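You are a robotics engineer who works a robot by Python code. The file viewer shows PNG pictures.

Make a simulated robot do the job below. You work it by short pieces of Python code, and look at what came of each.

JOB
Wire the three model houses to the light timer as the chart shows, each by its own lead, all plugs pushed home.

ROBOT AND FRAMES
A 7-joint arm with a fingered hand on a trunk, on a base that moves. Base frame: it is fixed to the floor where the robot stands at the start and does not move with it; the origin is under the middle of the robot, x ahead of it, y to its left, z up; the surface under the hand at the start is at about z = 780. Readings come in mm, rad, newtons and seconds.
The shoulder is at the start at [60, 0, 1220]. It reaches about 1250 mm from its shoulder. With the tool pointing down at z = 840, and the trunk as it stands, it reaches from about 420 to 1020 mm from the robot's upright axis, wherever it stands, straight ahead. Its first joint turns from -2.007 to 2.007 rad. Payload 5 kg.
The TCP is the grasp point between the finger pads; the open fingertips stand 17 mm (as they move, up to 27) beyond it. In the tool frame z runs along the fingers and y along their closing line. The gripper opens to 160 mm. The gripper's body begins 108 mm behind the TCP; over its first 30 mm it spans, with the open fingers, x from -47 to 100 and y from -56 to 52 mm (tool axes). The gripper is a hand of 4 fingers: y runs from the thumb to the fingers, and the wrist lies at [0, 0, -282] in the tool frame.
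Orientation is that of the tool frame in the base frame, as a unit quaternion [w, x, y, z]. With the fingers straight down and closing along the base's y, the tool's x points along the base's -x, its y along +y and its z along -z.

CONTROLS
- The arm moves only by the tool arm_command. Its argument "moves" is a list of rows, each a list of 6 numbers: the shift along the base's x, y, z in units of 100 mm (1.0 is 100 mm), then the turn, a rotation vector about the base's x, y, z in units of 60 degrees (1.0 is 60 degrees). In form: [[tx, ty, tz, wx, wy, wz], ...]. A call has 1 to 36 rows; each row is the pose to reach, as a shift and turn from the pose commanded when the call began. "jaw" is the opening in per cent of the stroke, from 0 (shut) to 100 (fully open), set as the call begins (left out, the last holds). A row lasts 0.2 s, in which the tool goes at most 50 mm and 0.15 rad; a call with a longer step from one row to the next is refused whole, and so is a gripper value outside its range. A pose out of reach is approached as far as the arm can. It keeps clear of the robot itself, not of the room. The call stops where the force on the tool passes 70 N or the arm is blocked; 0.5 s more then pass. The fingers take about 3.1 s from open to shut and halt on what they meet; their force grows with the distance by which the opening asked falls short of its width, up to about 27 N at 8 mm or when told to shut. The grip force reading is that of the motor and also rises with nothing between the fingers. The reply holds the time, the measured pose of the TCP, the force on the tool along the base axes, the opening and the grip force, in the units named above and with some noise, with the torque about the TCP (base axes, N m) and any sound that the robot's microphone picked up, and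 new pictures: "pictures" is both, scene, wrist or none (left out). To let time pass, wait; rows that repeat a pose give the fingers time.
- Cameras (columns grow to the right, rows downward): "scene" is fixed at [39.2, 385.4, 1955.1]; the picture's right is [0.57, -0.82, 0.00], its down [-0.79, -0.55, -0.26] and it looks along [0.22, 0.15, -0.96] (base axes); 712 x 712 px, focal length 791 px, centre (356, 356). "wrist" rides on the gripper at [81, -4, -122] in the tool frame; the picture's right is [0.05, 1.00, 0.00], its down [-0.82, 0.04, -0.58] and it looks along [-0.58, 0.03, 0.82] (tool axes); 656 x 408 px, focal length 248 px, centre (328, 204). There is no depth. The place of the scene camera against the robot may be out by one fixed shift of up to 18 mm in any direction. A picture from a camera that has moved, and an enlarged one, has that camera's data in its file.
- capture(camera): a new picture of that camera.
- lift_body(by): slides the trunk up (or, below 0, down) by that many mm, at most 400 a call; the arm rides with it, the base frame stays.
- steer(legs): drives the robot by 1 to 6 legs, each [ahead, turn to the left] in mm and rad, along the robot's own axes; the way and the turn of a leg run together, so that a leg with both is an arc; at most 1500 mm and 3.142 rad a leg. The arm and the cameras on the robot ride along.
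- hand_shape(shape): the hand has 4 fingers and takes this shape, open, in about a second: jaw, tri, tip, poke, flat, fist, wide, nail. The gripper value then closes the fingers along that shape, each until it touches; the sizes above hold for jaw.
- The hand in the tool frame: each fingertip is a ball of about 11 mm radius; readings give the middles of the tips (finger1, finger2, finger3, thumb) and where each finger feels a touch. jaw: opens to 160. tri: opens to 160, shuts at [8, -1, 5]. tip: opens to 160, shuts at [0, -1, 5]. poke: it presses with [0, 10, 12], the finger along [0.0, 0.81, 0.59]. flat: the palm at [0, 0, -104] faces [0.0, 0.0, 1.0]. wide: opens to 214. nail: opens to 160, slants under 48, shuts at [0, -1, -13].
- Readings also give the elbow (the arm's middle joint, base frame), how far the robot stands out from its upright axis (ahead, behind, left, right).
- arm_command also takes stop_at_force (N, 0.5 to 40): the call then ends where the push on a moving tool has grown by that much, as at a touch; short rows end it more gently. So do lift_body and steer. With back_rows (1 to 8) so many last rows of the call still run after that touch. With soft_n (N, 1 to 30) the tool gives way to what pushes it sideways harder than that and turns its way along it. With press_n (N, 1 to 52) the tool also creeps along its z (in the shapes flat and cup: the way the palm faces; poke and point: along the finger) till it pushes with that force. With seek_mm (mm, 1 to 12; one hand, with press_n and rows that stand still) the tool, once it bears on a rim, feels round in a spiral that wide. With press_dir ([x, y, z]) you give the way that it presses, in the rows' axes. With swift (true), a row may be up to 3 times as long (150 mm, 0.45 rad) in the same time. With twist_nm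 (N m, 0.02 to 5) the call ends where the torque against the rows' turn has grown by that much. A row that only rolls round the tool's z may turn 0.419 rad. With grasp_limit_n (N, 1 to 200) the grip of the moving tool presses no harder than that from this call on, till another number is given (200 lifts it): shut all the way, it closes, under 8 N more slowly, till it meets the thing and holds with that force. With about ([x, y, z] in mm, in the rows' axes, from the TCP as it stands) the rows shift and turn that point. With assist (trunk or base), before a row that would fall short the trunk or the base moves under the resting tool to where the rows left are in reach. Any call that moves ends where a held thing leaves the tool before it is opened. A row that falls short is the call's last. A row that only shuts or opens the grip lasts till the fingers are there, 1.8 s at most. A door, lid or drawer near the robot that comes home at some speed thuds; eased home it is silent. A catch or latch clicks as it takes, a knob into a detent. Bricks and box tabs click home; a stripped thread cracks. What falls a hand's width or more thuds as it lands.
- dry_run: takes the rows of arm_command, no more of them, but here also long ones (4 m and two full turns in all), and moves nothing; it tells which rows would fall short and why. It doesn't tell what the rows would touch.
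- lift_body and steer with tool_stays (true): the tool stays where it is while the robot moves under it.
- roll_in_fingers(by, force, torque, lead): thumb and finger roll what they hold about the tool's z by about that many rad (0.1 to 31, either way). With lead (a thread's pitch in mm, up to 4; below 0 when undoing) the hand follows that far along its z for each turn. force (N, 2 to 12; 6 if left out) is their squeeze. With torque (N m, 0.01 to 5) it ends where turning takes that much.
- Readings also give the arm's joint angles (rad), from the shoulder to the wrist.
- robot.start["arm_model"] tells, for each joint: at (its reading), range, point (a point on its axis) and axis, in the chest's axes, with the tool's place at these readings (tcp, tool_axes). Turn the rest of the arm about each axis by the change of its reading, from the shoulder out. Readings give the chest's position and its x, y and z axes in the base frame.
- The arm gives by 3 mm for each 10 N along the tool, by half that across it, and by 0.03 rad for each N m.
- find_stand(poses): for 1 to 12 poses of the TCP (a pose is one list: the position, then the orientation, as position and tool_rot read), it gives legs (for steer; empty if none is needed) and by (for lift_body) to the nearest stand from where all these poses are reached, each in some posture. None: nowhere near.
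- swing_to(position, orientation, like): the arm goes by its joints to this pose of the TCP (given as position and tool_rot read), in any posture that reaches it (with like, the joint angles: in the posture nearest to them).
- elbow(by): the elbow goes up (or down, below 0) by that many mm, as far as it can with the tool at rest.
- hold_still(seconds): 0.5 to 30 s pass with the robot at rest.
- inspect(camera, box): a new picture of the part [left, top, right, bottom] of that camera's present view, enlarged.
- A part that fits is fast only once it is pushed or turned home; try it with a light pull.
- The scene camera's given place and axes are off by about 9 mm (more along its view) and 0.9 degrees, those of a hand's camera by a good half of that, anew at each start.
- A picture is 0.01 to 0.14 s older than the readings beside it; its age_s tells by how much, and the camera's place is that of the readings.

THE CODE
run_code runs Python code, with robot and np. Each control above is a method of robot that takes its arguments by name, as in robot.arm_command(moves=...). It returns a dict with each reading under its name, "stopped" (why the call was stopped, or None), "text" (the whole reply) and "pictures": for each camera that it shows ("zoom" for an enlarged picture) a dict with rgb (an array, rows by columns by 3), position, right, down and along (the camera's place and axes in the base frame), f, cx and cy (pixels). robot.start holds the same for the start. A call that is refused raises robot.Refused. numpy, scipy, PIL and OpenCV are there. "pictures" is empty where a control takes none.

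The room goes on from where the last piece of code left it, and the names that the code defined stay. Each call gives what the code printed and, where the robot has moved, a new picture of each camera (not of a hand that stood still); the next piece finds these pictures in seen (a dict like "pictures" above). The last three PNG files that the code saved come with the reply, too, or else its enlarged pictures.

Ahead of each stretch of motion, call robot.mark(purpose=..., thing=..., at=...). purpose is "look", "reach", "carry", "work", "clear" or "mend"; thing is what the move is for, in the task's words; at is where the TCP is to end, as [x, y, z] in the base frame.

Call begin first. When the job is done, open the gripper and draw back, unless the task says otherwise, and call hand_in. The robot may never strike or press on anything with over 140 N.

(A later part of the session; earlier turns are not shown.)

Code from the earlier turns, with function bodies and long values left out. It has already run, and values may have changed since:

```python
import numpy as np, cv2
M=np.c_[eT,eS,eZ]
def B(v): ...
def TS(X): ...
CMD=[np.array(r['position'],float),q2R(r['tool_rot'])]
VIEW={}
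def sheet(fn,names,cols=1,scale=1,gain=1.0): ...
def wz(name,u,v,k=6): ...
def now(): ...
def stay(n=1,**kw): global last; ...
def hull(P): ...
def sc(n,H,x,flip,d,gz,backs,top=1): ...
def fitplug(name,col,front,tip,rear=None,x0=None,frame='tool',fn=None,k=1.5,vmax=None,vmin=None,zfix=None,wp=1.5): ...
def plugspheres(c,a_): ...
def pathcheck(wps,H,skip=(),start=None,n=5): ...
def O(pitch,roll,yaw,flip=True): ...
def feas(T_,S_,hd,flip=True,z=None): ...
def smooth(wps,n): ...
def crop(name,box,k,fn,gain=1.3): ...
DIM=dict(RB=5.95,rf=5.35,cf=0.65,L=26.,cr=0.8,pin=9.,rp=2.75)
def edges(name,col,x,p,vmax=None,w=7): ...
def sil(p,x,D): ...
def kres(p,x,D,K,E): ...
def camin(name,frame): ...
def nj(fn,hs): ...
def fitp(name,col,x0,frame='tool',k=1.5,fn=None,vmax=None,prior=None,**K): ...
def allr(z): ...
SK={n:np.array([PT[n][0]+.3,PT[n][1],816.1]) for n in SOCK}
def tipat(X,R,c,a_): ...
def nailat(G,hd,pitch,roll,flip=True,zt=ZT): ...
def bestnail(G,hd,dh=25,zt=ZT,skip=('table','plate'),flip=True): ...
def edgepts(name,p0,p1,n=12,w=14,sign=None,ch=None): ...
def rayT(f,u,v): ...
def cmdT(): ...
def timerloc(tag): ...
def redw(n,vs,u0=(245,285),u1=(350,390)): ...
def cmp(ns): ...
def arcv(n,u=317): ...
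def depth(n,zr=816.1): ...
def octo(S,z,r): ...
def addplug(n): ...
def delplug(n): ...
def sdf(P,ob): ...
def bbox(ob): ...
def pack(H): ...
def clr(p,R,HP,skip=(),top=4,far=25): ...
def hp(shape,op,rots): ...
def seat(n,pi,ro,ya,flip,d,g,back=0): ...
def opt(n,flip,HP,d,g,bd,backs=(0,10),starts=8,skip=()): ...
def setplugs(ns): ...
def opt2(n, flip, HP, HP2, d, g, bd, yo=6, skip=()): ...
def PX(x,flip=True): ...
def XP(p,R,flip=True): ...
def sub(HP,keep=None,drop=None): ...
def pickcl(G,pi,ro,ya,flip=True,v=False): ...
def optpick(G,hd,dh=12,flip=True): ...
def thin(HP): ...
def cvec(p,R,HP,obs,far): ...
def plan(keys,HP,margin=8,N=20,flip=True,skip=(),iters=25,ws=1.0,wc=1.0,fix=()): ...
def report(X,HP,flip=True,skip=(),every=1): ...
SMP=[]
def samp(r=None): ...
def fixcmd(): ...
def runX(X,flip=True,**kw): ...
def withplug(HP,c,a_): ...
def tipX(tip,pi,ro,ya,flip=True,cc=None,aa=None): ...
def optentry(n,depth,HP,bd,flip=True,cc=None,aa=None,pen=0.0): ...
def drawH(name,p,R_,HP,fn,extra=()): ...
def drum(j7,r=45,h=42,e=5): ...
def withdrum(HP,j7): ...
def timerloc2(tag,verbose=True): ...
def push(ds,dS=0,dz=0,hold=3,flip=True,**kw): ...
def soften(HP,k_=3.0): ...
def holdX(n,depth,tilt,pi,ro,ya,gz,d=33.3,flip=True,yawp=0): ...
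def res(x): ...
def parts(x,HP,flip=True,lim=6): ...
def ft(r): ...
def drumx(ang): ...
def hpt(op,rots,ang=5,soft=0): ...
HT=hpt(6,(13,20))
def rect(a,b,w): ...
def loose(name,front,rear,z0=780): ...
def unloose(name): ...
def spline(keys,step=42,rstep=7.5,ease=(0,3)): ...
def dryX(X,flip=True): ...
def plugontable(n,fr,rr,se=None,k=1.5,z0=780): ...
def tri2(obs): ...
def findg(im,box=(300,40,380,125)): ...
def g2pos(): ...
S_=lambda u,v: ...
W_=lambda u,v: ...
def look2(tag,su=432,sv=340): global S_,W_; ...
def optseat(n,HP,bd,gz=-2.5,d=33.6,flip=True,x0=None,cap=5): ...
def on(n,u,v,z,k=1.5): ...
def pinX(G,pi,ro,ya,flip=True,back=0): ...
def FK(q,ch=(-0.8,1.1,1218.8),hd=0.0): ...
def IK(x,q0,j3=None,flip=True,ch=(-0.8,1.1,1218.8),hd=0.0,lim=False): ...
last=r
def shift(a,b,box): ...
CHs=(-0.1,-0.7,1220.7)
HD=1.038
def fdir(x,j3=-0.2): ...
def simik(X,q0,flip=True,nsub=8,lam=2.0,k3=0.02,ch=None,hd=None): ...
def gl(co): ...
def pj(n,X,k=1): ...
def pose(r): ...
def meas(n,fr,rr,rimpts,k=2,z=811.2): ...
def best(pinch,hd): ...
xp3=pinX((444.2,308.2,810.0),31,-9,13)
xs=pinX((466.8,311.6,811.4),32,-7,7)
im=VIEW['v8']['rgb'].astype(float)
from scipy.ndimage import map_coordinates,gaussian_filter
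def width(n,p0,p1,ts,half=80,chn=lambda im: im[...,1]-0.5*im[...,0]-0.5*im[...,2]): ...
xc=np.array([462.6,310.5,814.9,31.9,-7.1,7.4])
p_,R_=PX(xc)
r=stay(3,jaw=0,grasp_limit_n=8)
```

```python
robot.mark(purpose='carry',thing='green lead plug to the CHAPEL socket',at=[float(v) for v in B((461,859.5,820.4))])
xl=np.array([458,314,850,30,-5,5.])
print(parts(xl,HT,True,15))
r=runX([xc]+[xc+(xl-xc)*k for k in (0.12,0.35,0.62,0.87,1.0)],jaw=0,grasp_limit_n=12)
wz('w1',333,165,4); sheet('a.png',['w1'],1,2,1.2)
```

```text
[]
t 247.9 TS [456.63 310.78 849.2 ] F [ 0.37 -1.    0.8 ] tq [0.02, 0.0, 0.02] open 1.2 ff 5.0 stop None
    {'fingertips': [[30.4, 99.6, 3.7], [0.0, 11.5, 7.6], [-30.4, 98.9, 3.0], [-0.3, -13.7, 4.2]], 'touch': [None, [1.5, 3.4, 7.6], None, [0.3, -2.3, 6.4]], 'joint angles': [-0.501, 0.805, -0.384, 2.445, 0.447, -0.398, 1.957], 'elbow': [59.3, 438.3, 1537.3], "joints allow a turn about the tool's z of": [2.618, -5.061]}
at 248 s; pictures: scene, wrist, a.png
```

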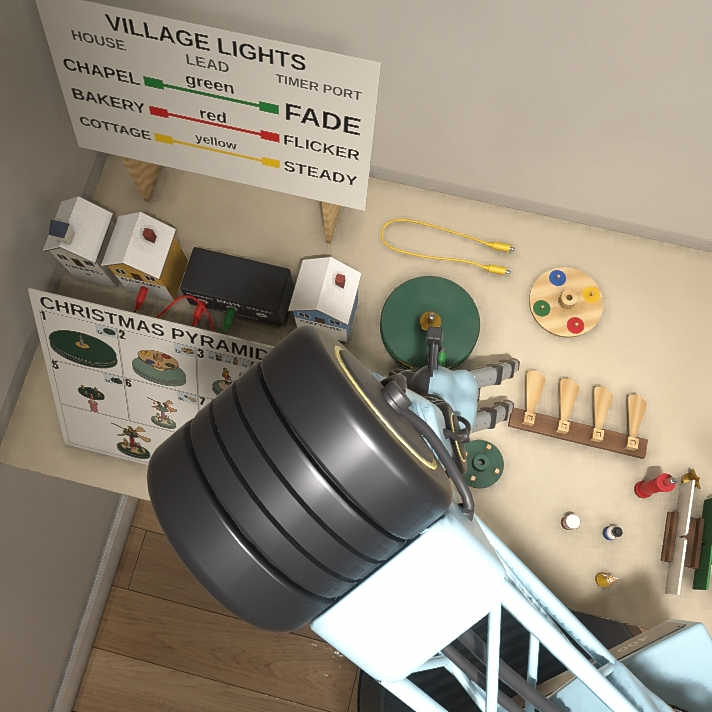

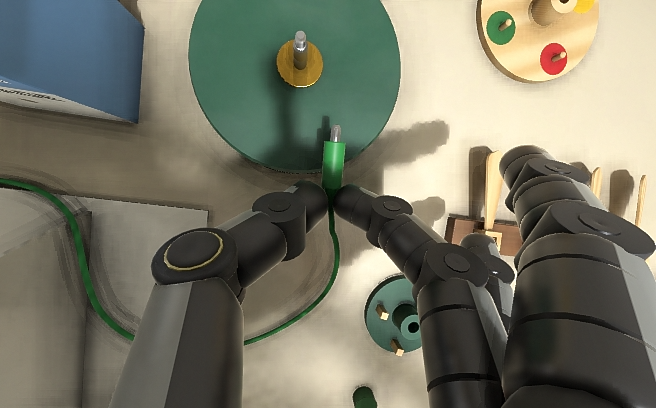

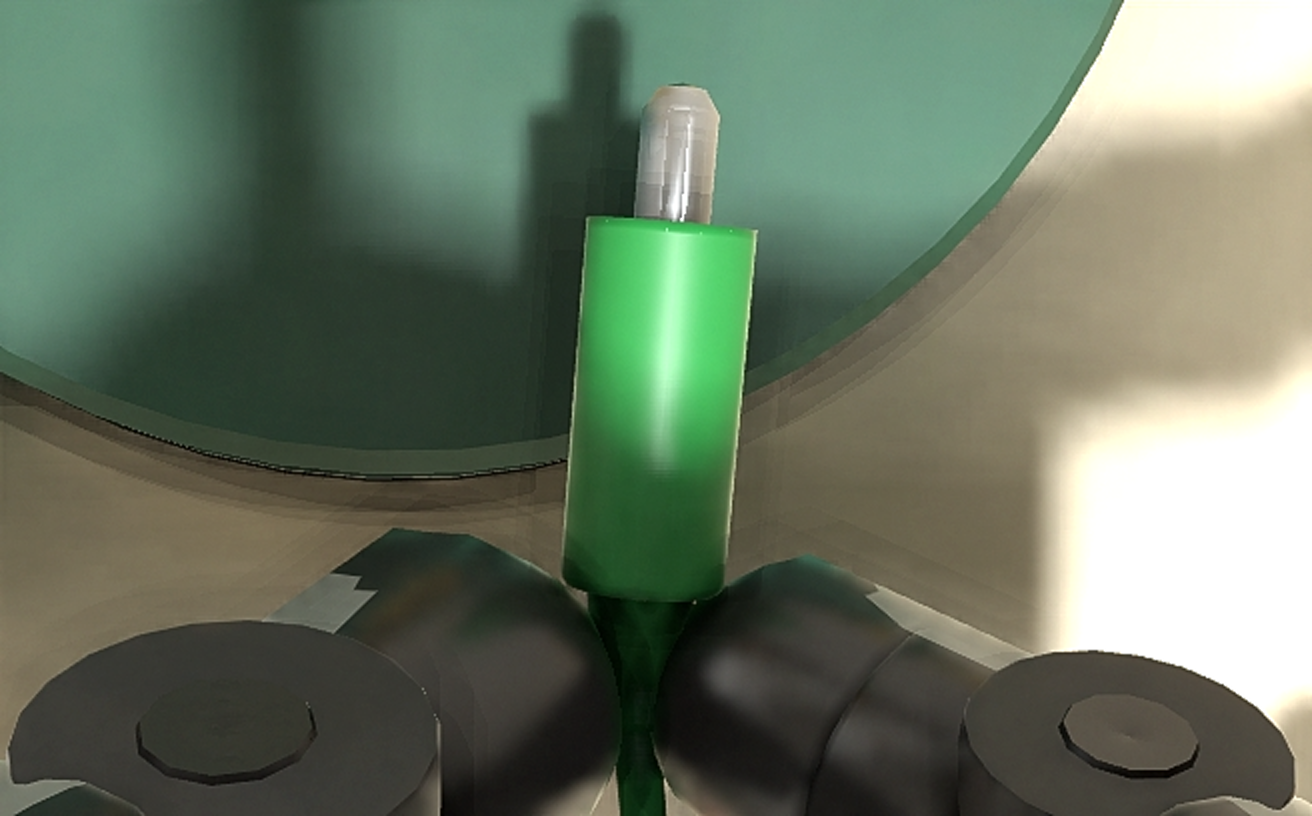

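```python
samp(last)
wz('w2',334,165,6)
W_=width('w2',(335,30),(322,290),np.linspace(0.05,0.9,8)); print(np.array(W_).T)
sheet('a.png',['w2'],1,2,1.2)
f_cam=camin('w2','tool'); print({k:np.round(v,3) for k,v in f_cam.items() if k!='rgb'})
```

```text
n 2 last [-1.2 -2.   0.5 -0.4  0.1  0.3] [-1.4 -3.2 -0.8 -0.2  0.1  0.3] mean [-1.27 -2.6  -0.15 -0.34  0.1   0.27]
[[-77.1 -62.6 -63.3 -63.8 -65.  -66.5 -67.3 -68.3]
 [ 53.5  62.   61.2  60.2  59.   57.7  56.5  55.6]
 [130.6 124.6 124.5 124.  124.  124.2 123.8 123.9]]
Traceback (most recent call last):
  File "code220", line 5, in <module>
    f_cam=camin('w2','tool'); print({k:np.round(v,3) for k,v in f_cam.items() if k!='rgb'})
                                       ~~~~~~~~^^^^^
numpy._core._exceptions._UFuncNoLoopError: ufunc 'multiply' did not contain a loop with signature matching types (dtype('<U5'), dtype('float64')) -> None
at 248 s; pictures: a.png
```

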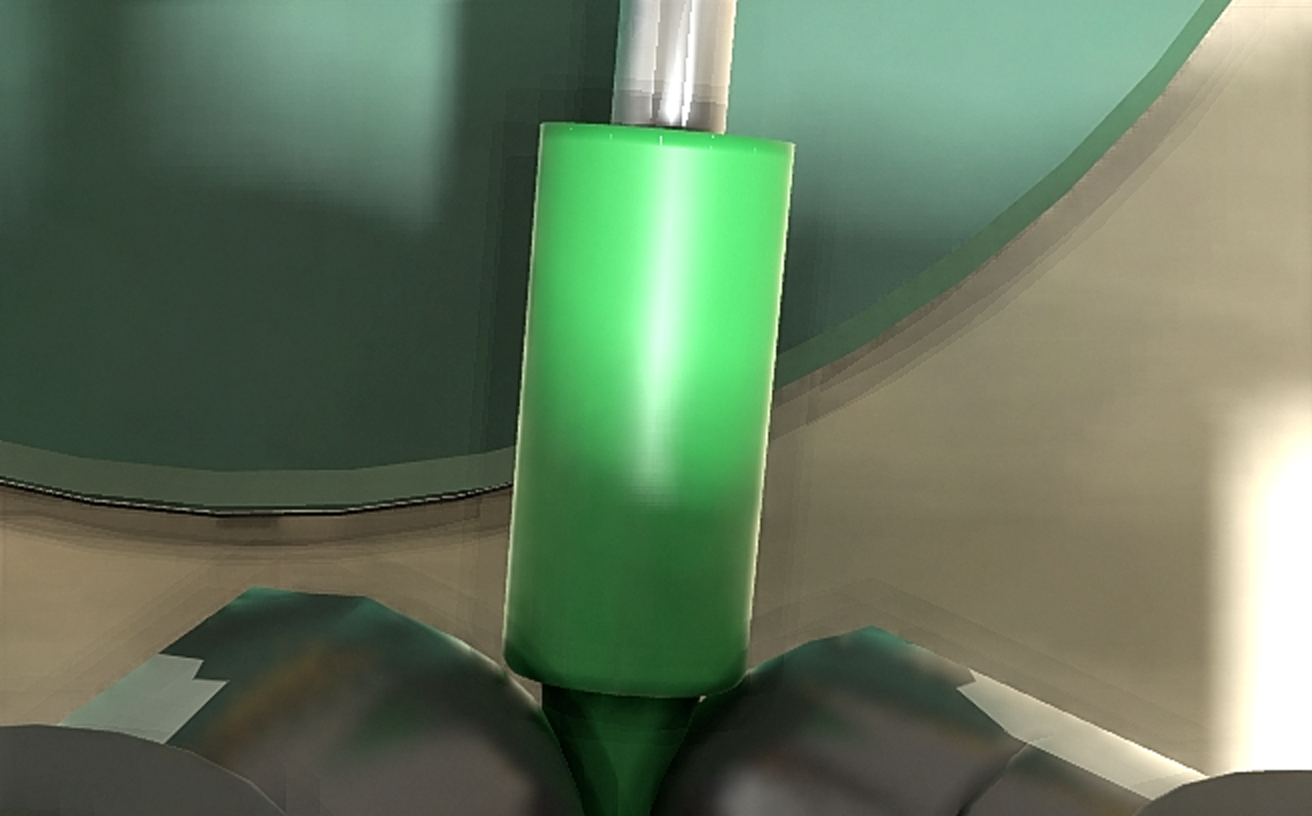

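```python
th_=np.radians(23.5); a_=np.array([np.cos(th_),0.0,np.sin(th_)]); c=np.array([0.7,0.5,7.0])+35.8*a_
c,a_,xx=fitp('w2','green',x0=[*c,0,th_],fn='o.png',k=2,rim=(667,133),rear=(628,690))
HG=withplug(hpt(3,(20,)),c,a_)
for pi in (26,28,30,32):
    for dep in (-6,0,9):
        x=tipX(np.array(SK['chapel'])+[dep,0,0],pi,-1.6,-2.2,True,c,a_); print(pi,dep,x.round(1),parts(x,hpt(3,(20,)),True,7))
```

```text
w2 front [30.88, 0.63, 22.01] yaw 1.9 pitch 22.2 tip [39.21, 0.91, 25.42] d35 [-1.5, -0.5, 8.8] n 87 cost 17.9 k [-0.29  0.07] sd [0.14, 0.03, 0.25] [0.12 0.65]
26 -6 [442.2 863.1 821.7  26.   -1.6  -2.2] [(-4.02, 'th', 'wall'), (-2.74, 'f1', 'p_bakery'), (-1.26, 'palm', 'placard'), (-0.17, 'f1', 's_bakery'), (6.8, 'palm', 'wall')]
26 0 [448.2 863.1 821.7  26.   -1.6  -2.2] [(-4.02, 'th', 'wall'), (-2.74, 'f1', 'p_bakery'), (1.73, 'f1', 's_bakery'), (3.92, 'palm', 'placard'), (6.8, 'palm', 'wall')]
26 9 [457.2 863.1 821.7  26.   -1.6  -2.2] [(-4.02, 'th', 'wall'), (-2.74, 'f1', 'p_bakery'), (-0.46, 'f1', 'bak'), (5.73, 'cam', 'spire'), (6.8, 'palm', 'wall')]
28 -6 [442.1 863.1 820.1  28.   -1.6  -2.2] [(-4.02, 'th', 'wall'), (-3.29, 'f1', 'p_bakery'), (-2.07, 'palm', 'placard'), (-0.73, 'f1', 's_bakery'), (5.98, 'f3', 'plate'), (6.8, 'palm', 'wall')]
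28 0 [448.1 863.1 820.1  28.   -1.6  -2.2] [(-4.02, 'th', 'wall'), (-3.29, 'f1', 'p_bakery'), (1.07, 'f1', 's_bakery'), (3.08, 'palm', 'placard'), (5.98, 'f3', 'plate'), (6.8, 'palm', 'wall')]
28 9 [457.1 863.1 820.1  28.   -1.6  -2.2] [(-4.02, 'th', 'wall'), (-3.29, 'f1', 'p_bakery'), (-0.07, 'f1', 'bak'), (5.98, 'f3', 'plate'), (6.8, 'palm', 'wall')]
30 -6 [441.9 863.  818.5  30.   -1.6  -2.2] [(-4.01, 'th', 'wall'), (-3.86, 'f1', 'p_bakery'), (-2.59, 'palm', 'placard'), (-1.29, 'f1', 's_bakery'), (3.58, 'f3', 'plate'), (6.8, 'palm', 'wall')]
30 0 [447.9 863.  818.5  30.   -1.6  -2.2] [(-4.01, 'th', 'wall'), (-3.86, 'f1', 'p_bakery'), (0.4, 'f1', 's_bakery'), (2.47, 'palm', 'placard'), (3.58, 'f3', 'plate'), (6.8, 'palm', 'wall')]
30 9 [456.9 863.  818.5  30.   -1.6  -2.2] [(-4.01, 'th', 'wall'), (-3.86, 'f1', 'p_bakery'), (0.29, 'f1', 'bak'), (3.58, 'f3', 'plate'), (6.8, 'palm', 'wall'), (6.89, 'f1', 's_bakery')]
32 -6 [441.9 863.  816.8  32.   -1.6  -2.2] [(-4.42, 'f1', 'p_bakery'), (-4.01, 'th', 'wall'), (-2.7, 'palm', 'placard'), (-1.86, 'f1', 's_bakery'), (1.2, 'f3', 'plate'), (5.5, 'f3', 'table'), (6.82, 'palm', 'wall')]
32 0 [447.9 863.  816.8  32.   -1.6  -2.2] [(-4.43, 'f1', 'p_bakery'), (-4.01, 'th', 'wall'), (-0.26, 'f1', 's_bakery'), (1.2, 'f3', 'plate'), (2.09, 'palm', 'placard'), (5.5, 'f3', 'table'), (6.82, 'palm', 'wall')]
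32 9 [456.9 863.  816.8  32.   -1.6  -2.2] [(-4.43, 'f1', 'p_bakery'), (-4.01, 'th', 'wall'), (0.64, 'f1', 'bak'), (1.2, 'f3', 'plate'), (5.5, 'f3', 'table'), (6.3, 'f1', 's_bakery'), (6.82, 'palm', 'wall')]
at 248 s; pictures: o.png
```

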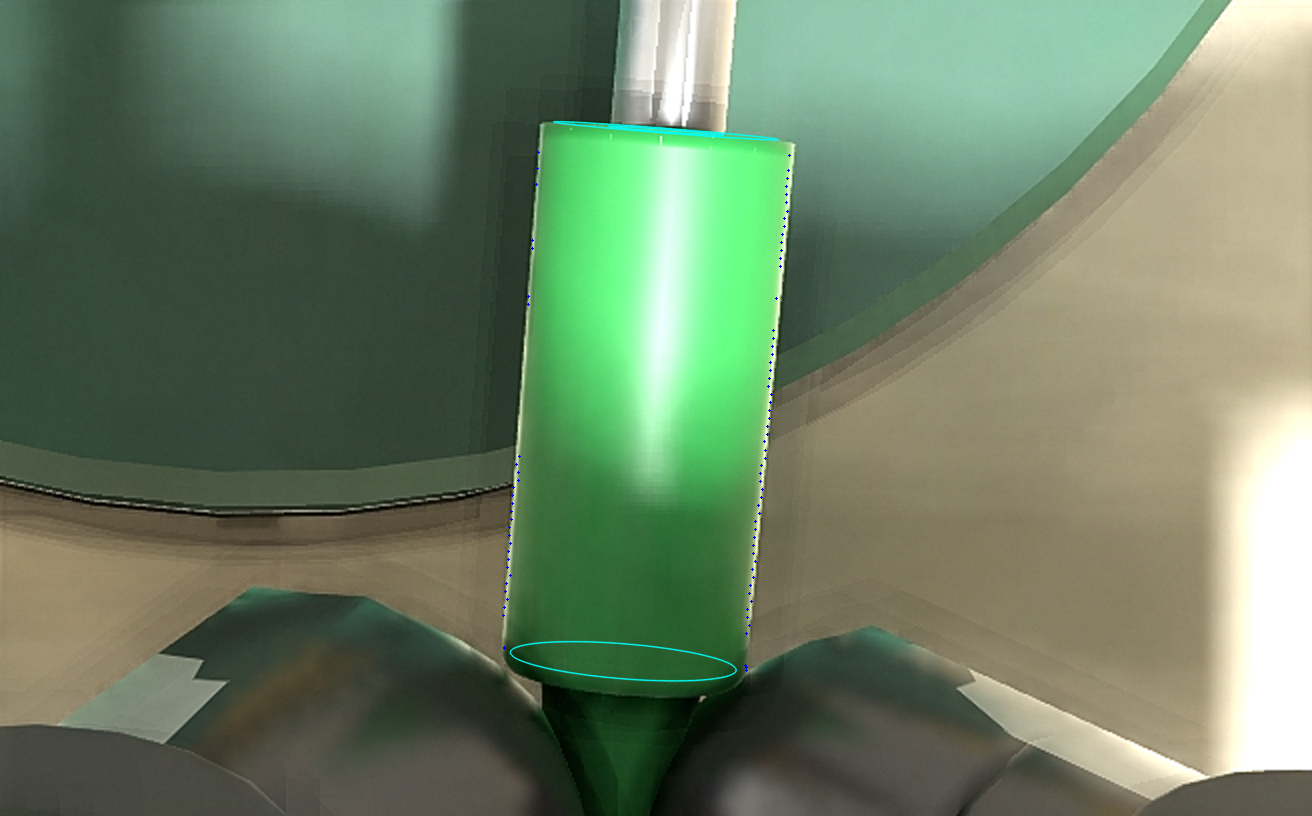

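```python
c=np.array([31.6,0.6,20.3]); 
HR=hpt(3,(20,))
print(HR[0].shape,[ (nm,HR[0][HR[1]==nm].min(0).round(0),HR[0][HR[1]==nm].max(0).round(0)) for nm in np.unique(HR[1])])
print(last['fingertips'])
def scan(dep,ccs,HP,pis=(22,25,28,31),ros=(-8,-5,-2,1),yas=(-6,-2,2,6,10),top=8):
    out=[]
    for pi in pis:
        for ro in ros:
            for ya in yas:
                x=tipX(np.array(SK['chapel'])+[dep,0,0],pi,ro,ya,True,ccs,a_)
                pr=parts(x,HP,True,8); aw=PX(x)[1]@a_
                out.append((pr[0][0] if pr else 8,x.round(1).tolist(),round(np.degrees(np.arccos(aw[0])),1),pr[:4]))
    out.sort(key=lambda t:-t[0])
    for o in out[:top]: print(o)
for dep in (-5,9):
    print('dep',dep); scan(dep,c,HR)
```

```text
(1263, 4) [(np.str_('blk'), array([ -64.,   -7., -156.,    1.]), array([ -46.,    7., -128.,    1.])), (np.str_('cam'), array([  49.,  -15., -146.,    2.]), array([  98.,    7., -115.,    3.])), (np.str_('f1'), array([  30.,   42., -105.,   11.]), array([30., 88.,  8., 12.])), (np.str_('f2'), array([   0.,   11., -104.,   11.]), array([ 0., 48.,  6., 13.])), (np.str_('f3'), array([ -30.,   42., -105.,   11.]), array([-30.,  88.,   8.,  12.])), (np.str_('flange'), array([   0.,    0., -212.,   30.]), array([   0.,    0., -175.,   30.])), (np.str_('link6'), array([ -38.,  -38., -243.,    3.]), array([  38.,   38., -218.,    3.])), (np.str_('palm'), array([ -44.,  -53., -165.,    3.]), array([  44.,   49., -109.,   40.])), (np.str_('th'), array([   0.,  -56., -108.,   12.]), array([  0., -14.,   4.,  16.])), (np.str_('wrist'), array([ -40.,  -43., -322.,    5.]), array([  40.,   43., -242.,    5.]))]
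[[30.4, 99.6, 3.7], [0.0, 11.5, 7.6], [-30.4, 98.9, 3.0], [-0.3, -13.7, 4.2]]
dep -5
(1.85, [443.3, 856.2, 815.7, 31.0, -8.0, 6.0], np.float64(10.4), [(1.85, 'f1', 'bak'), (1.9, 'palm', 'placard'), (2.43, 'th', 'wall'), (3.56, 'f1', 'p_bakery')])
(1.42, [443.3, 856.6, 818.1, 28.0, -8.0, 6.0], np.float64(7.8), [(1.42, 'f1', 'bak'), (1.64, 'th', 'wall'), (2.55, 'palm', 'placard'), (3.57, 'palm', 'wall')])
(0.84, [443.4, 856.9, 820.5, 25.0, -8.0, 6.0], np.float64(5.5), [(0.84, 'th', 'wall'), (0.95, 'f1', 'bak'), (2.19, 'palm', 'wall'), (3.73, 'palm', 'placard')])
(0.71, [443.4, 856.7, 820.6, 25.0, -5.0, 6.0], np.float64(5.3), [(0.71, 'f1', 'p_bakery'), (0.84, 'f1', 'bak'), (3.28, 'th', 'wall'), (4.72, 'palm', 'placard')])
(0.33, [443.7, 856.9, 823.0, 22.0, -5.0, 6.0], np.float64(4.2), [(0.33, 'f1', 'bak'), (1.51, 'f1', 'p_bakery'), (2.67, 'th', 'wall'), (6.5, 'palm', 'placard')])
(0.05, [443.7, 857.3, 822.9, 22.0, -8.0, 6.0], np.float64(4.2), [(0.05, 'th', 'wall'), (0.44, 'f1', 'bak'), (0.86, 'palm', 'wall'), (3.5, 'wrist', 'wall')])
(-0.12, [443.3, 856.5, 818.2, 28.0, -5.0, 6.0], np.float64(7.5), [(-0.12, 'f1', 'p_bakery'), (1.32, 'f1', 'bak'), (3.53, 'palm', 'placard'), (3.88, 'th', 'wall')])
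(-0.98, [443.3, 856.2, 815.8, 31.0, -5.0, 6.0], np.float64(10.2), [(-0.98, 'f1', 'p_bakery'), (1.75, 'f1', 'bak'), (2.86, 'palm', 'placard'), (4.47, 'th', 'wall')])
dep 9
(-4.05, [457.4, 862.9, 820.7, 25.0, -2.0, -2.0], np.float64(4.7), [(-4.05, 'th', 'wall'), (-3.71, 'f1', 'p_bakery'), (-1.03, 'f1', 'bak'), (2.53, 'cam', 'spire')])
(-4.52, [457.2, 862.8, 818.2, 28.0, -2.0, -2.0], np.float64(6.9), [(-4.52, 'f1', 'p_bakery'), (-4.02, 'th', 'wall'), (-0.54, 'f1', 'bak'), (4.75, 'f3', 'plate')])
(-4.72, [457.7, 863.0, 823.1, 22.0, -2.0, -2.0], np.float64(3.8), [(-4.72, 'cam', 'spire'), (-4.08, 'th', 'wall'), (-2.92, 'f1', 'p_bakery'), (-1.56, 'f1', 'bak')])
(-5.36, [457.2, 862.8, 815.8, 31.0, -2.0, -2.0], np.float64(9.5), [(-5.36, 'f1', 'p_bakery'), (-3.97, 'th', 'wall'), (-0.1, 'f1', 'bak'), (1.16, 'f3', 'plate')])
(-6.12, [457.1, 859.5, 815.7, 31.0, -8.0, 2.0], np.float64(9.0), [(-6.12, 'f1', 'bak'), (-3.06, 'th', 'wall'), (-1.27, 'palm', 'wall'), (-0.36, 'wrist', 'wall')])
(-6.15, [457.1, 859.5, 815.8, 31.0, -5.0, 2.0], np.float64(8.9), [(-6.15, 'f1', 'bak'), (-1.0, 'th', 'wall'), (-0.94, 'f1', 'p_bakery'), (6.0, 'f3', 'plate')])
(-6.18, [457.1, 859.5, 815.8, 31.0, -2.0, 2.0], np.float64(8.8), [(-6.18, 'f1', 'bak'), (-5.52, 'f1', 'p_bakery'), (1.22, 'th', 'wall'), (1.42, 'f3', 'plate')])
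(-6.19, [457.2, 862.7, 815.8, 31.0, -5.0, -2.0], np.float64(9.4), [(-6.19, 'th', 'wall'), (-3.25, 'wrist', 'wall'), (-0.77, 'f1', 'p_bakery'), (-0.12, 'f1', 'bak')])
at 248 s; pictures: none, as the robot has not moved
```

```python
for rot in (10,13,14,16):
    H_=hpt(3,(rot,)); m=H_[1]=='f1'; Pq=H_[0][m]; print(rot,Pq[np.argmax(Pq[:,2])].round(1),Pq[np.argmax(Pq[:,1])].round(1))
HR=hpt(3,(14,))
m=HR[1]=='th'; print(HR[0][m].round(0).tolist())
from scipy.optimize import minimize
gp=np.array([0.5,0.3,7.0])
def seatX(pi,ro,ya,d=34.0,dS=0,dz=0):
    R=PX(np.array([0,0,0,pi,ro,ya],float))[1]
    return np.r_[np.array(SK['chapel'])+[-d,dS,dz]-R@gp,pi,ro,ya]
def optv(fx,x0s,bd,HP,pen=lambda v:0):
    best_=None
    for x0_ in x0s:
        s_=minimize(lambda v:-clr(*PX(fx(*v)),HP)[0][0]+pen(v),x0_,method='Nelder-Mead',bounds=bd,options=dict(xatol=0.05,fatol=0.02,maxfev=250))
        if best_ is None or s_.fun<best_.fun: best_=s_
    x=fx(*best_.x); print(x.round(1),parts(x,HP,True,8)); return x
for pi in (26,29,32,36,40):
    optv(lambda ro,ya:seatX(pi,ro,ya),[(-2,-2),(-5,1)],[(-12,8),(-8,8)],HR)
for dep in (-5,0):
  for pi in (24,27,30):
    optv(lambda ro,ya:tipX(np.array(SK['chapel'])+[dep,0,0],pi,ro,ya,True,c,a_),[(-2,-2),(-5,5)],[(-12,8),(-8,9)],HR)
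```

```text
10 [ 30.  107.3  -1.4  10.8] [ 30.  107.3  -1.4  10.8]
13 [ 30.  101.8   1.9  10.8] [ 30.  101.8   1.9  10.8]
14 [30.  99.9  2.9 10.8] [30.  99.9  2.9 10.8]
16 [30.  96.1  4.9 10.8] [30.  96.1  4.9 10.8]
[[0.0, -14.0, 4.0, 12.0], [0.0, -17.0, 1.0, 12.0], [0.0, -19.0, -3.0, 12.0], [0.0, -21.0, -7.0, 12.0], [0.0, -23.0, -11.0, 12.0], [0.0, -26.0, -14.0, 12.0], [0.0, -28.0, -18.0, 13.0], [0.0, -28.0, -18.0, 13.0], [0.0, -31.0, -22.0, 13.0], [0.0, -34.0, -25.0, 13.0], [0.0, -36.0, -29.0, 13.0], [0.0, -39.0, -32.0, 13.0], [0.0, -42.0, -36.0, 13.0], [0.0, -45.0, -40.0, 13.0], [0.0, -48.0, -43.0, 13.0], [0.0, -51.0, -47.0, 13.0], [0.0, -53.0, -50.0, 13.0], [0.0, -56.0, -54.0, 16.0], [0.0, -56.0, -54.0, 16.0], [0.0, -55.0, -58.0, 13.0], [0.0, -54.0, -63.0, 13.0], [0.0, -53.0, -68.0, 13.0], [0.0, -51.0, -72.0, 13.0], [0.0, -50.0, -76.0, 13.0], [0.0, -49.0, -81.0, 13.0], [0.0, -48.0, -86.0, 13.0], [0.0, -47.0, -90.0, 13.0], [0.0, -46.0, -94.0, 13.0], [0.0, -44.0, -99.0, 13.0], [0.0, -43.0, -104.0, 13.0], [0.0, -42.0, -108.0, 13.0]]
[457.2 860.5 822.2  26.    1.1  -1.5] [(1.14, 'f1', 'bak'), (1.14, 'f1', 'p_bakery'), (1.16, 'th', 'wall'), (2.79, 'link6', 'placard'), (5.94, 'cam', 'spire'), (7.72, 'flange', 'placard')]
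[456.9 860.5 822.   29.    1.5  -1.2] [(1.56, 'f1', 'p_bakery'), (1.57, 'th', 'wall'), (1.59, 'f1', 'bak'), (6.4, 'flange', 'placard'), (6.98, 'palm', 'placard'), (7.12, 'f3', 'plate'), (7.84, 'link6', 'placard')]
[456.5 860.4 821.8  32.    1.9  -0.9] [(1.99, 'f1', 'p_bakery'), (1.99, 'th', 'wall'), (2.07, 'f1', 'bak'), (3.91, 'palm', 'placard'), (4.96, 'f3', 'plate'), (5.14, 'flange', 'placard')]
[456.2 860.4 821.5  36.    2.5  -1.5] [(2.0, 'f3', 'plate'), (2.01, 'palm', 'placard'), (2.01, 'th', 'wall'), (2.63, 'f1', 'p_bakery'), (4.56, 'f1', 'bak'), (5.32, 'flange', 'placard'), (6.3, 'f3', 'table')]
[455.8 860.5 821.1  40.    1.5  -0.4] [(1.68, 'palm', 'placard'), (1.68, 'th', 'wall'), (1.96, 'f3', 'plate'), (4.07, 'f1', 'bak'), (4.98, 'f1', 'p_bakery'), (6.26, 'f3', 'table'), (6.32, 'flange', 'placard')]
[443.5 857.6 821.5  24.   -2.2   4.7] [(3.88, 'th', 'wall'), (3.9, 'f1', 'bak'), (3.91, 'f1', 'p_bakery'), (4.93, 'palm', 'placard'), (6.36, 'flange', 'placard'), (7.08, 'link6', 'placard')]
[443.3 857.2 819.   27.   -3.1   5.1] [(3.99, 'f1', 'bak'), (4.0, 'palm', 'placard'), (4.0, 'th', 'wall'), (4.41, 'f1', 'p_bakery'), (7.14, 'flange', 'placard')]
[443.3 856.4 816.6  30.   -4.4   5.9] [(3.21, 'palm', 'placard'), (3.24, 'f1', 'bak'), (4.61, 'th', 'wall'), (5.49, 'f1', 'p_bakery'), (7.51, 'flange', 'placard')]
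[448.4 859.1 821.5  24.   -1.2   2.7] [(2.32, 'f1', 'bak'), (2.33, 'f1', 'p_bakery'), (2.34, 'th', 'wall'), (4.48, 'link6', 'placard'), (7.43, 'flange', 'placard'), (7.99, 'palm', 'placard')]
[448.2 858.8 819.1  27.   -1.8   3.1] [(2.45, 'f1', 'p_bakery'), (2.45, 'th', 'wall'), (2.47, 'f1', 'bak'), (6.55, 'palm', 'placard'), (7.97, 'flange', 'placard')]
[448.1 858.4 816.6  30.   -2.5   3.4] [(2.59, 'f1', 'bak'), (2.6, 'f1', 'p_bakery'), (2.62, 'th', 'wall'), (5.52, 'palm', 'placard')]
at 248 s; pictures: none, as the robot has not moved
```

```python
HG=withplug(HR,c,a_)
xe=tipX(np.array(SK['chapel'])+[-7,0,8],25,-3,4.5,True,c,a_); print(xe.round(1),parts(xe,HG,True,8))
xl=XP(cmdT(),M.T@CMD[1])
keysA=[xl,[458,330,890,14,0,2],[456,400,895,1,0,0],[454,600,885,0,0,0],[454,770,885,0,-2,0],[452,851,880,1,-5,0]]
XA=plan(keysA,HG,margin=10,N=24)
XA=XA[0] if isinstance(XA,tuple) else XA
report(XA,HG)
```

```text
[441.4 857.7 828.6  25.   -3.    4.5] [(-1.12, 'palm', 'placard'), (3.05, 'th', 'wall'), (6.5, 'f1', 'bak'), (6.77, 'plug', 'chap')]
0 [458.0, 314.0, 850.0, 30.0, -5.0, 5.0] [(27.74, 'f3', 'blades'), (32.6, 'palm', 'placard')] mid 19.43
1 [459.7, 334.4, 852.7, 22.1, -4.0, 4.7] [(9.78, 'palm', 'placard')] mid 5.68
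2 [460.9, 355.4, 855.6, 14.5, -3.3, 4.2] [(8.83, 'flange', 'placard')] mid 6.05
3 [461.1, 377.5, 858.9, 7.5, -3.2, 3.5] [(10.81, 'flange', 'placard'), (36.49, 'th', 'cotroof')] mid 4.6
4 [460.2, 400.4, 862.6, 1.2, -3.4, 2.5] [(8.59, 'blk', 'placard'), (23.41, 'th', 'cotroof')] mid 11.31
5 [458.0, 423.9, 867.2, -4.0, -4.1, 1.4] [(14.22, 'blk', 'placard'), (16.2, 'th', 'cotroof')] mid 14.68
6 [455.0, 447.7, 872.3, -8.4, -5.0, 0.2] [(10.82, 'plug', 'cot'), (14.74, 'th', 'cotroof')] mid 6.37
7 [452.0, 471.6, 877.8, -12.0, -6.1, -1.2] [(8.86, 'plug', 'cot'), (18.69, 'th', 'cotroof')] mid 10.93
8 [449.5, 495.6, 883.3, -14.8, -7.3, -2.5] [(13.03, 'plug', 'cot'), (22.65, 'th', 'cotroof')] mid 14.74
9 [447.5, 519.4, 888.8, -17.1, -8.5, -3.9] [(16.48, 'plug', 'cot'), (22.67, 'plug', 'cotroof')] mid 17.88
10 [445.9, 543.2, 894.0, -18.7, -9.7, -5.2] [(16.13, 'f1', 'cotroof'), (19.31, 'plug', 'cot')] mid 12.32
11 [444.6, 566.7, 898.6, -19.8, -10.8, -6.5] [(9.77, 'f1', 'cotroof'), (10.8, 'f3', 'rib1')] mid 8.23
12 [443.5, 590.1, 902.5, -20.6, -11.7, -7.7] [(11.61, 'f3', 'rib1'), (15.06, 'f1', 'cotroof')] mid 19.84
13 [442.7, 613.3, 905.6, -20.9, -12.5, -8.9] [(25.73, 'f1', 'cotroof'), (31.97, 'plug', 'timer')] mid 30.53
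14 [442.0, 636.1, 908.0, -20.8, -13.0, -9.8] [(37.78, 'f1', 'cotroof'), (41.84, 'f3', 'placard')] mid 40.69
15 [441.5, 658.7, 909.6, -20.3, -13.4, -10.6] [(34.86, 'th', 'bakroof'), (39.49, 'f3', 'placard')] mid 28.82
16 [441.3, 680.9, 910.5, -19.6, -13.6, -11.2] [(22.99, 'th', 'bakroof'), (37.76, 'f3', 'placard')] mid 17.5
17 [441.2, 702.8, 910.6, -18.4, -13.6, -11.5] [(14.07, 'th', 'bakroof'), (36.48, 'f3', 'placard')] mid 14.5
18 [441.4, 724.4, 909.9, -16.9, -13.3, -11.4] [(17.05, 'th', 'bakroof'), (31.1, 'plug', 'bak')] mid 19.75
19 [441.8, 745.8, 908.1, -15.0, -12.8, -10.9] [(19.77, 'plug', 'bakroof'), (20.6, 'blk', 'placard')] mid 17.53
20 [442.5, 766.9, 905.3, -12.6, -11.9, -10.0] [(14.65, 'blk', 'placard'), (18.43, 'plug', 'bakroof')] mid 11.69
21 [443.6, 787.9, 901.3, -9.8, -10.8, -8.5] [(8.92, 'blk', 'placard'), (10.13, 'palm', 'spire')] mid 5.87
22 [445.0, 808.8, 895.8, -6.5, -9.2, -6.4] [(8.89, 'palm', 'spire'), (9.07, 'blk', 'placard')] mid 9.8
23 [447.5, 829.6, 888.6, -2.8, -7.3, -3.5] [(7.85, 'f1', 'bakroof'), (8.37, 'plug', 'chap')] mid 1.25
24 [452.0, 851.0, 880.0, 1.0, -5.0, 0.0] [(-2.65, 'f1', 'bakroof'), (1.79, 'plug', 'chap')] mid 1.25
at 248 s; pictures: none, as the robot has not moved
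```

```python
keysB=[[454,770,885,0,-2,0],[452,845,880,1,-5,0],[448,852,860,10,-5,2],[445,856,842,19,-4,3.5],xe]
XB=plan(keysB,HG,margin=8,N=16)
XB=XB[0] if isinstance(XB,tuple) else XB
report(XB,HG)
```

```text
0 [454.0, 770.0, 885.0, 0.0, -2.0, 0.0] [(-2.83, 'blk', 'placard'), (0.49, 'plug', 'bak')] mid -1.32
1 [451.6, 780.1, 871.2, -2.0, -4.1, -2.5] [(3.18, 'blk', 'placard'), (3.82, 'plug', 'bak')] mid 2.62
2 [448.9, 791.5, 864.1, -0.5, -6.2, -3.8] [(2.16, 'blk', 'placard'), (2.26, 'palm', 'spire')] mid 0.0
3 [447.9, 804.7, 862.9, 2.2, -8.8, -4.8] [(4.41, 'blk', 'placard'), (6.23, 'plug', 'bak')] mid 5.77
4 [447.6, 814.1, 864.1, 4.4, -9.1, -3.4] [(5.52, 'plug', 'bak'), (5.91, 'f3', 'rib2')] mid 6.05
5 [447.8, 822.1, 865.5, 5.3, -8.1, -2.0] [(5.84, 'palm', 'placard'), (5.94, 'cam', 'spire')] mid 5.56
6 [446.8, 830.0, 866.6, 5.3, -6.6, -0.7] [(5.15, 'f1', 'bakroof'), (5.38, 'palm', 'placard')] mid 4.99
7 [446.1, 837.9, 867.3, 5.0, -4.8, -0.0] [(4.81, 'f1', 'bakroof'), (5.05, 'f3', 'rib2')] mid 4.89
8 [445.4, 845.0, 867.5, 4.9, -2.6, 0.1] [(5.31, 'f1', 'bakroof'), (5.54, 'f3', 'rib2')] mid 5.7
9 [444.8, 850.4, 867.0, 5.2, -0.3, -0.0] [(6.09, 'f1', 'bakroof'), (6.21, 'palm', 'placard')] mid 6.19
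10 [444.6, 854.7, 865.8, 5.9, 1.6, 0.2] [(6.17, 'palm', 'placard'), (6.3, 'f1', 'bakroof')] mid 5.93
11 [444.7, 857.3, 863.7, 7.1, 2.5, 0.6] [(5.71, 'palm', 'placard'), (6.32, 'f1', 'bakroof')] mid 5.25
12 [444.9, 858.0, 860.1, 9.2, 1.9, 1.1] [(4.73, 'palm', 'placard'), (5.27, 'th', 'wall')] mid 3.64
13 [445.0, 857.4, 854.4, 12.2, 0.7, 1.7] [(3.19, 'palm', 'placard'), (4.54, 'cam', 'spire')] mid 2.71
14 [444.7, 856.3, 846.2, 15.9, -0.2, 2.6] [(2.36, 'palm', 'placard'), (2.78, 'cam', 'spire')] mid 2.33
15 [443.7, 856.0, 835.6, 19.8, -1.4, 3.5] [(2.45, 'palm', 'placard'), (5.0, 'f1', 'bak')] mid 0.51
16 [441.4, 857.7, 828.6, 25.0, -3.0, 4.5] [(-1.12, 'palm', 'placard'), (3.05, 'th', 'wall')] mid 0.51
at 248 s; pictures: none, as the robot has not moved
```

```python
xj=np.array([439,850,940,-4,-2,0.])
keysA=[xl,[460,321,900,17,-2,3],[461,342,950,5,0,1],[456,420,972,0,0,0],[450,600,972,-1,0,0],[444,770,965,-3,-1,0],xj]
XA=spline(keysA,step=32,ease=(3,3)); report(XA,HG)
xe=optv(lambda ro,ya:tipX(np.array(SK['chapel'])+[-4.5,0,3],24,ro,ya,True,c,a_),[(-2,4)],[(-12,8),(-8,6)],HG)
keysB=[xj,[440,853,905,-4,-1,0],[442,855,878,1,0,0],[444.5,857,860,9,1.5,1],[444.5,856.5,843,17,0,2.6],xe]
XB=plan(keysB,HG,margin=7,N=14,ws=3.0)
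XB=XB[0] if isinstance(XB,tuple) else XB
report(XB,HG)
```

```text
0 [458.3, 314.8, 856.7, 28.2, -4.6, 4.7] [(30.2, 'palm', 'placard'), (32.98, 'f3', 'blades')] mid 27.98
1 [458.8, 316.4, 870.2, 24.7, -3.7, 4.2] [(26.17, 'palm', 'placard')] mid 24.2
2 [459.6, 319.4, 890.8, 19.3, -2.5, 3.4] [(22.83, 'palm', 'placard')] mid 20.0
3 [460.7, 325.5, 919.8, 12.1, -1.1, 2.2] [(18.23, 'palm', 'placard')] mid 11.89
4 [461.1, 339.7, 947.6, 5.5, -0.1, 1.1] [(11.5, 'palm', 'placard')] mid 18.76
5 [459.7, 366.5, 963.6, 1.9, 0.2, 0.4] [(28.65, 'palm', 'placard')] mid 25
6 [457.5, 397.3, 970.0, 0.5, 0.1, 0.1] [(87.39, 'th', 'rib1')] mid 38.07
7 [455.5, 428.7, 972.5, -0.1, -0.0, -0.0] [(27.56, 'f3', 'placard'), (78.04, 'th', 'rib1')] mid 19.32
8 [453.8, 460.2, 973.7, -0.5, -0.1, -0.1] [(15.61, 'f3', 'placard'), (68.46, 'th', 'rib1')] mid 15.1
9 [452.6, 491.7, 973.8, -0.7, -0.1, -0.1] [(14.59, 'f3', 'placard'), (66.82, 'f2', 'rib1')] mid 14.19
10 [451.7, 523.3, 973.3, -0.8, -0.1, -0.1] [(13.79, 'f3', 'placard'), (59.08, 'f3', 'rib1')] mid 13.49
11 [450.9, 554.8, 972.5, -0.8, -0.0, -0.1] [(13.2, 'f3', 'placard'), (44.48, 'f3', 'rib1')] mid 12.97
12 [450.3, 586.4, 972.0, -0.9, 0.0, -0.0] [(12.74, 'f3', 'placard'), (36.55, 'f3', 'rib1')] mid 12.52
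13 [449.6, 617.9, 972.2, -1.1, -0.0, 0.0] [(12.3, 'f3', 'placard'), (45.9, 'f3', 'rib1')] mid 12.07
14 [448.8, 649.5, 972.8, -1.4, -0.1, 0.0] [(11.84, 'f3', 'placard'), (81.9, 'th', 'rib2')] mid 11.58
15 [447.8, 681.0, 973.0, -1.8, -0.3, 0.0] [(11.33, 'f3', 'placard'), (71.18, 'th', 'rib2')] mid 11.01
16 [446.7, 712.5, 972.1, -2.2, -0.5, 0.0] [(10.69, 'f3', 'placard'), (51.81, 'plug', 'bakroof')] mid 10.31
17 [445.3, 744.0, 969.3, -2.6, -0.7, 0.0] [(9.99, 'f3', 'placard'), (30.45, 'plug', 'bakroof')] mid 9.56
18 [443.7, 775.0, 963.9, -3.1, -1.1, -0.0] [(9.23, 'f3', 'placard'), (14.81, 'plug', 'bakroof')] mid 8.79
19 [441.9, 805.4, 955.5, -3.5, -1.4, -0.0] [(8.38, 'f3', 'placard'), (25.39, 'plug', 'bakroof')] mid 8.07
20 [440.5, 827.8, 948.0, -3.7, -1.7, -0.0] [(7.82, 'f3', 'placard'), (19.74, 'plug', 'chaproof')] mid 7.71
21 [439.5, 842.6, 942.7, -3.9, -1.9, -0.0] [(7.47, 'f3', 'placard'), (12.92, 'plug', 'chaproof')] mid 7.43
22 [439.0, 850.0, 940.0, -4.0, -2.0, -0.0] [(7.39, 'f3', 'placard'), (9.45, 'th', 'wall')] mid 7.43
[444.  857.8 824.5  24.   -1.8   4.4] [(3.87, 'f1', 'bak'), (3.89, 'th', 'wall'), (4.01, 'palm', 'placard'), (4.27, 'plug', 'chap'), (5.72, 'flange', 'placard'), (6.01, 'f1', 'p_bakery'), (7.47, 'link6', 'placard')]
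0 [439.0, 850.0, 940.0, -4.0, -2.0, 0.0] [(7.39, 'f3', 'placard'), (9.45, 'th', 'wall')] mid 4.98
1 [440.0, 850.9, 929.4, -4.3, -1.7, 0.1] [(4.66, 'palm', 'placard'), (8.86, 'th', 'wall')] mid 5.42
2 [440.7, 851.8, 918.9, -4.2, -1.3, 0.2] [(6.27, 'palm', 'placard'), (8.29, 'th', 'wall')] mid 6.68
3 [441.3, 852.6, 908.7, -3.8, -0.9, 0.1] [(6.47, 'f1', 'bakroof'), (6.95, 'palm', 'placard')] mid 5.89
4 [441.9, 853.4, 898.9, -2.9, -0.5, 0.1] [(5.64, 'f1', 'bakroof'), (5.68, 'palm', 'placard')] mid 4.32
5 [442.5, 854.2, 889.6, -1.5, -0.1, 0.1] [(4.82, 'palm', 'placard'), (5.5, 'f1', 'bakroof')] mid 5.36
6 [443.1, 854.8, 881.2, 0.5, 0.2, 0.2] [(5.78, 'f1', 'bakroof'), (5.95, 'palm', 'placard')] mid 5.75
7 [443.7, 855.3, 873.6, 3.0, 0.4, 0.4] [(5.73, 'f1', 'bakroof'), (6.07, 'palm', 'placard')] mid 5.68
8 [444.3, 855.6, 866.7, 5.8, 0.5, 0.8] [(5.54, 'palm', 'placard'), (5.64, 'f1', 'bakroof')] mid 5.04
9 [444.9, 855.7, 860.2, 8.9, 0.3, 1.3] [(4.62, 'palm', 'placard'), (5.55, 'cam', 'spire')] mid 4.06
10 [445.0, 855.7, 853.8, 12.0, -0.0, 1.9] [(3.6, 'palm', 'placard'), (3.81, 'cam', 'spire')] mid 3.0
11 [444.8, 855.8, 847.0, 15.2, -0.4, 2.5] [(2.59, 'cam', 'spire'), (2.94, 'palm', 'placard')] mid 1.45
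12 [444.3, 856.1, 839.3, 18.2, -0.8, 3.1] [(2.85, 'palm', 'placard'), (3.68, 'cam', 'spire')] mid 1.73
13 [444.0, 856.7, 831.7, 21.1, -1.3, 3.8] [(3.45, 'palm', 'placard'), (4.51, 'f1', 'bak')] mid 3.92
14 [444.0, 857.8, 824.5, 24.0, -1.8, 4.4] [(3.87, 'f1', 'bak'), (3.89, 'th', 'wall')] mid 3.92
at 248 s; pictures: none, as the robot has not moved
```

```python
xseat=seatX(30,1.5,-1.0)
full=list(XA[1::2])+[XA[-1]]+list(XB[2::2])+[xseat,xseat+[6,0,0,0,0,0]]
print(len(full)); dryX(full)
qn=np.array(last['joint angles']); Q=simik(full,qn)
for x,q in zip(full,Q): print(np.round(x,0),q.round(2),TS(FK(q,CHs,HD)[2][3]).round(0))
```

```text
21
every row is in reach
fingertips at the last pose, as now bent (base frame): [[187.0, 883.0, 831.0], [134.0, 958.0, 815.0], [138.0, 866.0, 801.0], [124.0, 980.0, 818.0]]
[459. 316. 870.  25.  -4.   4.] [-0.45  0.72 -0.38  2.42  0.42 -0.25  1.92] [ 216.  353. 1571.]
[461. 325. 920.  12.  -1.   2.] [-0.33  0.57 -0.36  2.33  0.37  0.13  1.88] [ 221.  285. 1619.]
[460. 366. 964.   2.   0.   0.] [-0.31  0.53 -0.36  2.18  0.37  0.46  1.91] [ 216.  267. 1632.]
[455. 429. 973.  -0.  -0.  -0.] [-0.38  0.57 -0.35  2.06  0.35  0.57  2.03] [ 209.  291. 1621.]
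[453. 492. 974.  -1.  -0.  -0.] [-0.43  0.62 -0.33  1.94  0.33  0.64  2.13] [ 205.  319. 1604.]
[451. 555. 973.  -1.  -0.  -0.] [-0.46  0.68 -0.31  1.81  0.32  0.71  2.21] [ 204.  346. 1582.]
[450. 618. 972.  -1.  -0.   0.] [-0.49  0.75 -0.29  1.66  0.31  0.78  2.29] [ 204.  374. 1556.]
[448. 681. 973.  -2.  -0.   0.] [-0.51  0.84 -0.28  1.49  0.3   0.88  2.37] [ 208.  401. 1525.]
[445. 744. 969.  -3.  -1.   0.] [-0.51  0.94 -0.25  1.28  0.28  0.99  2.44] [ 215.  429. 1483.]
[442. 805. 956.  -3.  -1.  -0.] [-0.52  1.07 -0.23  1.03  0.27  1.12  2.52] [ 225.  459. 1423.]
[439. 843. 943.  -4.  -2.  -0.] [-0.51  1.18 -0.22  0.83  0.26  1.22  2.57] [ 234.  476. 1373.]
[439. 850. 940.  -4.  -2.  -0.] [-0.5   1.2  -0.2   0.78  0.25  1.24  2.58] [ 238.  478. 1361.]
[441. 852. 919.  -4.  -1.   0.] [-0.49  1.22 -0.18  0.78  0.24  1.21  2.58] [ 243.  479. 1350.]
[442. 853. 899.  -3.  -1.   0.] [-0.5   1.23 -0.17  0.81  0.22  1.15  2.58] [ 242.  481. 1346.]
[443. 855. 881.   1.   0.   0.] [-0.52  1.23 -0.19  0.86  0.19  1.06  2.61] [ 232.  485. 1348.]
[444. 856. 867.   6.   0.   1.] [-0.56  1.22 -0.22  0.92  0.14  0.96  2.65] [ 213.  491. 1352.]
[445. 856. 854.  12.  -0.   2.] [-0.62  1.22 -0.27  0.97  0.08  0.88  2.7 ] [ 188.  499. 1351.]
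[444. 856. 839.  18.  -1.   3.] [-0.68  1.24 -0.32  1.01  0.01  0.81  2.77] [ 162.  508. 1344.]
[444. 858. 824.  24.  -2.   4.] [-0.74  1.27 -0.38  1.03 -0.06  0.75  2.85] [ 137.  517. 1330.]
[457. 860. 822.  30.   2.  -1.] [-0.84  1.33 -0.57  1.04  0.07  0.71  2.95] [  95.  528. 1306.]
[463. 860. 822.  30.   2.  -1.] [-0.83  1.33 -0.56  1.03  0.05  0.71  2.95] [ 101.  528. 1305.]
at 248 s; pictures: scene, wrist
```

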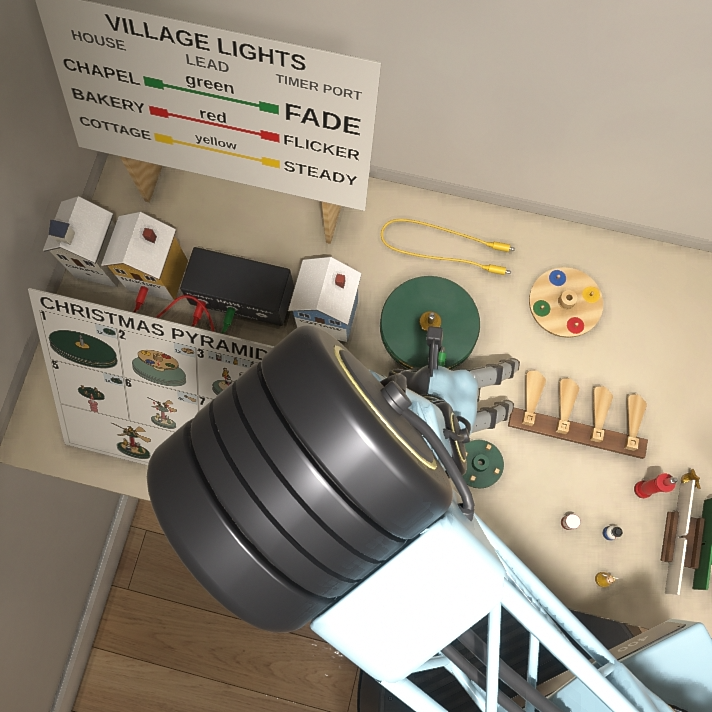

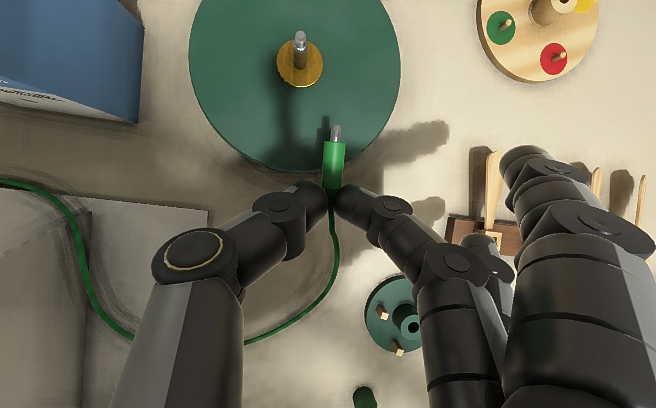

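```python
xm=np.array([450.5,615,972,-1,0,0.])
XA1=spline([xl,[460,321,900,17,-2,3],[461,341,951,5,0,1],[456,420,972,0,0,0],xm],step=25,ease=(3,3))
print(len(XA1),min(clr(*PX(x),HG)[0][0] for x in XA1))
r=runX(XA1); samp(last)
wz('x1',333,165,4); sheet('a.png',['x1'],1,1.5,1.2)
```

```text
19 13.05
t 252.8 TS [450.28 614.1  971.9 ] F [0.08 0.5  0.4 ] tq [-0.01, 0.0, 0.0] open 0.0 ff 5.4 stop None
    {'fingertips': [[30.0, 97.2, 4.1], [-0.2, 11.9, 6.5], [-30.0, 97.5, 3.9], [-0.3, -13.7, 4.2]], 'touch': [None, [1.0, 3.5, 8.8], None, [0.3, -3.0, 6.5]], 'joint angles': [-0.527, 0.754, -0.349, 1.682, 0.365, 0.778, 2.238], 'elbow': [47.3, 426.2, 1558.7], "joints allow a turn about the tool's z of": [1.222, -6.283]}
n 4 last [-1.8 -0.2  0.9  0.2 -0.   0.3] [-0.2 -0.9 -0.1  0.2  0.   0.5] mean [-1.14 -1.58  0.13 -0.09  0.05  0.33]
at 253 s; pictures: scene, wrist, a.png
```

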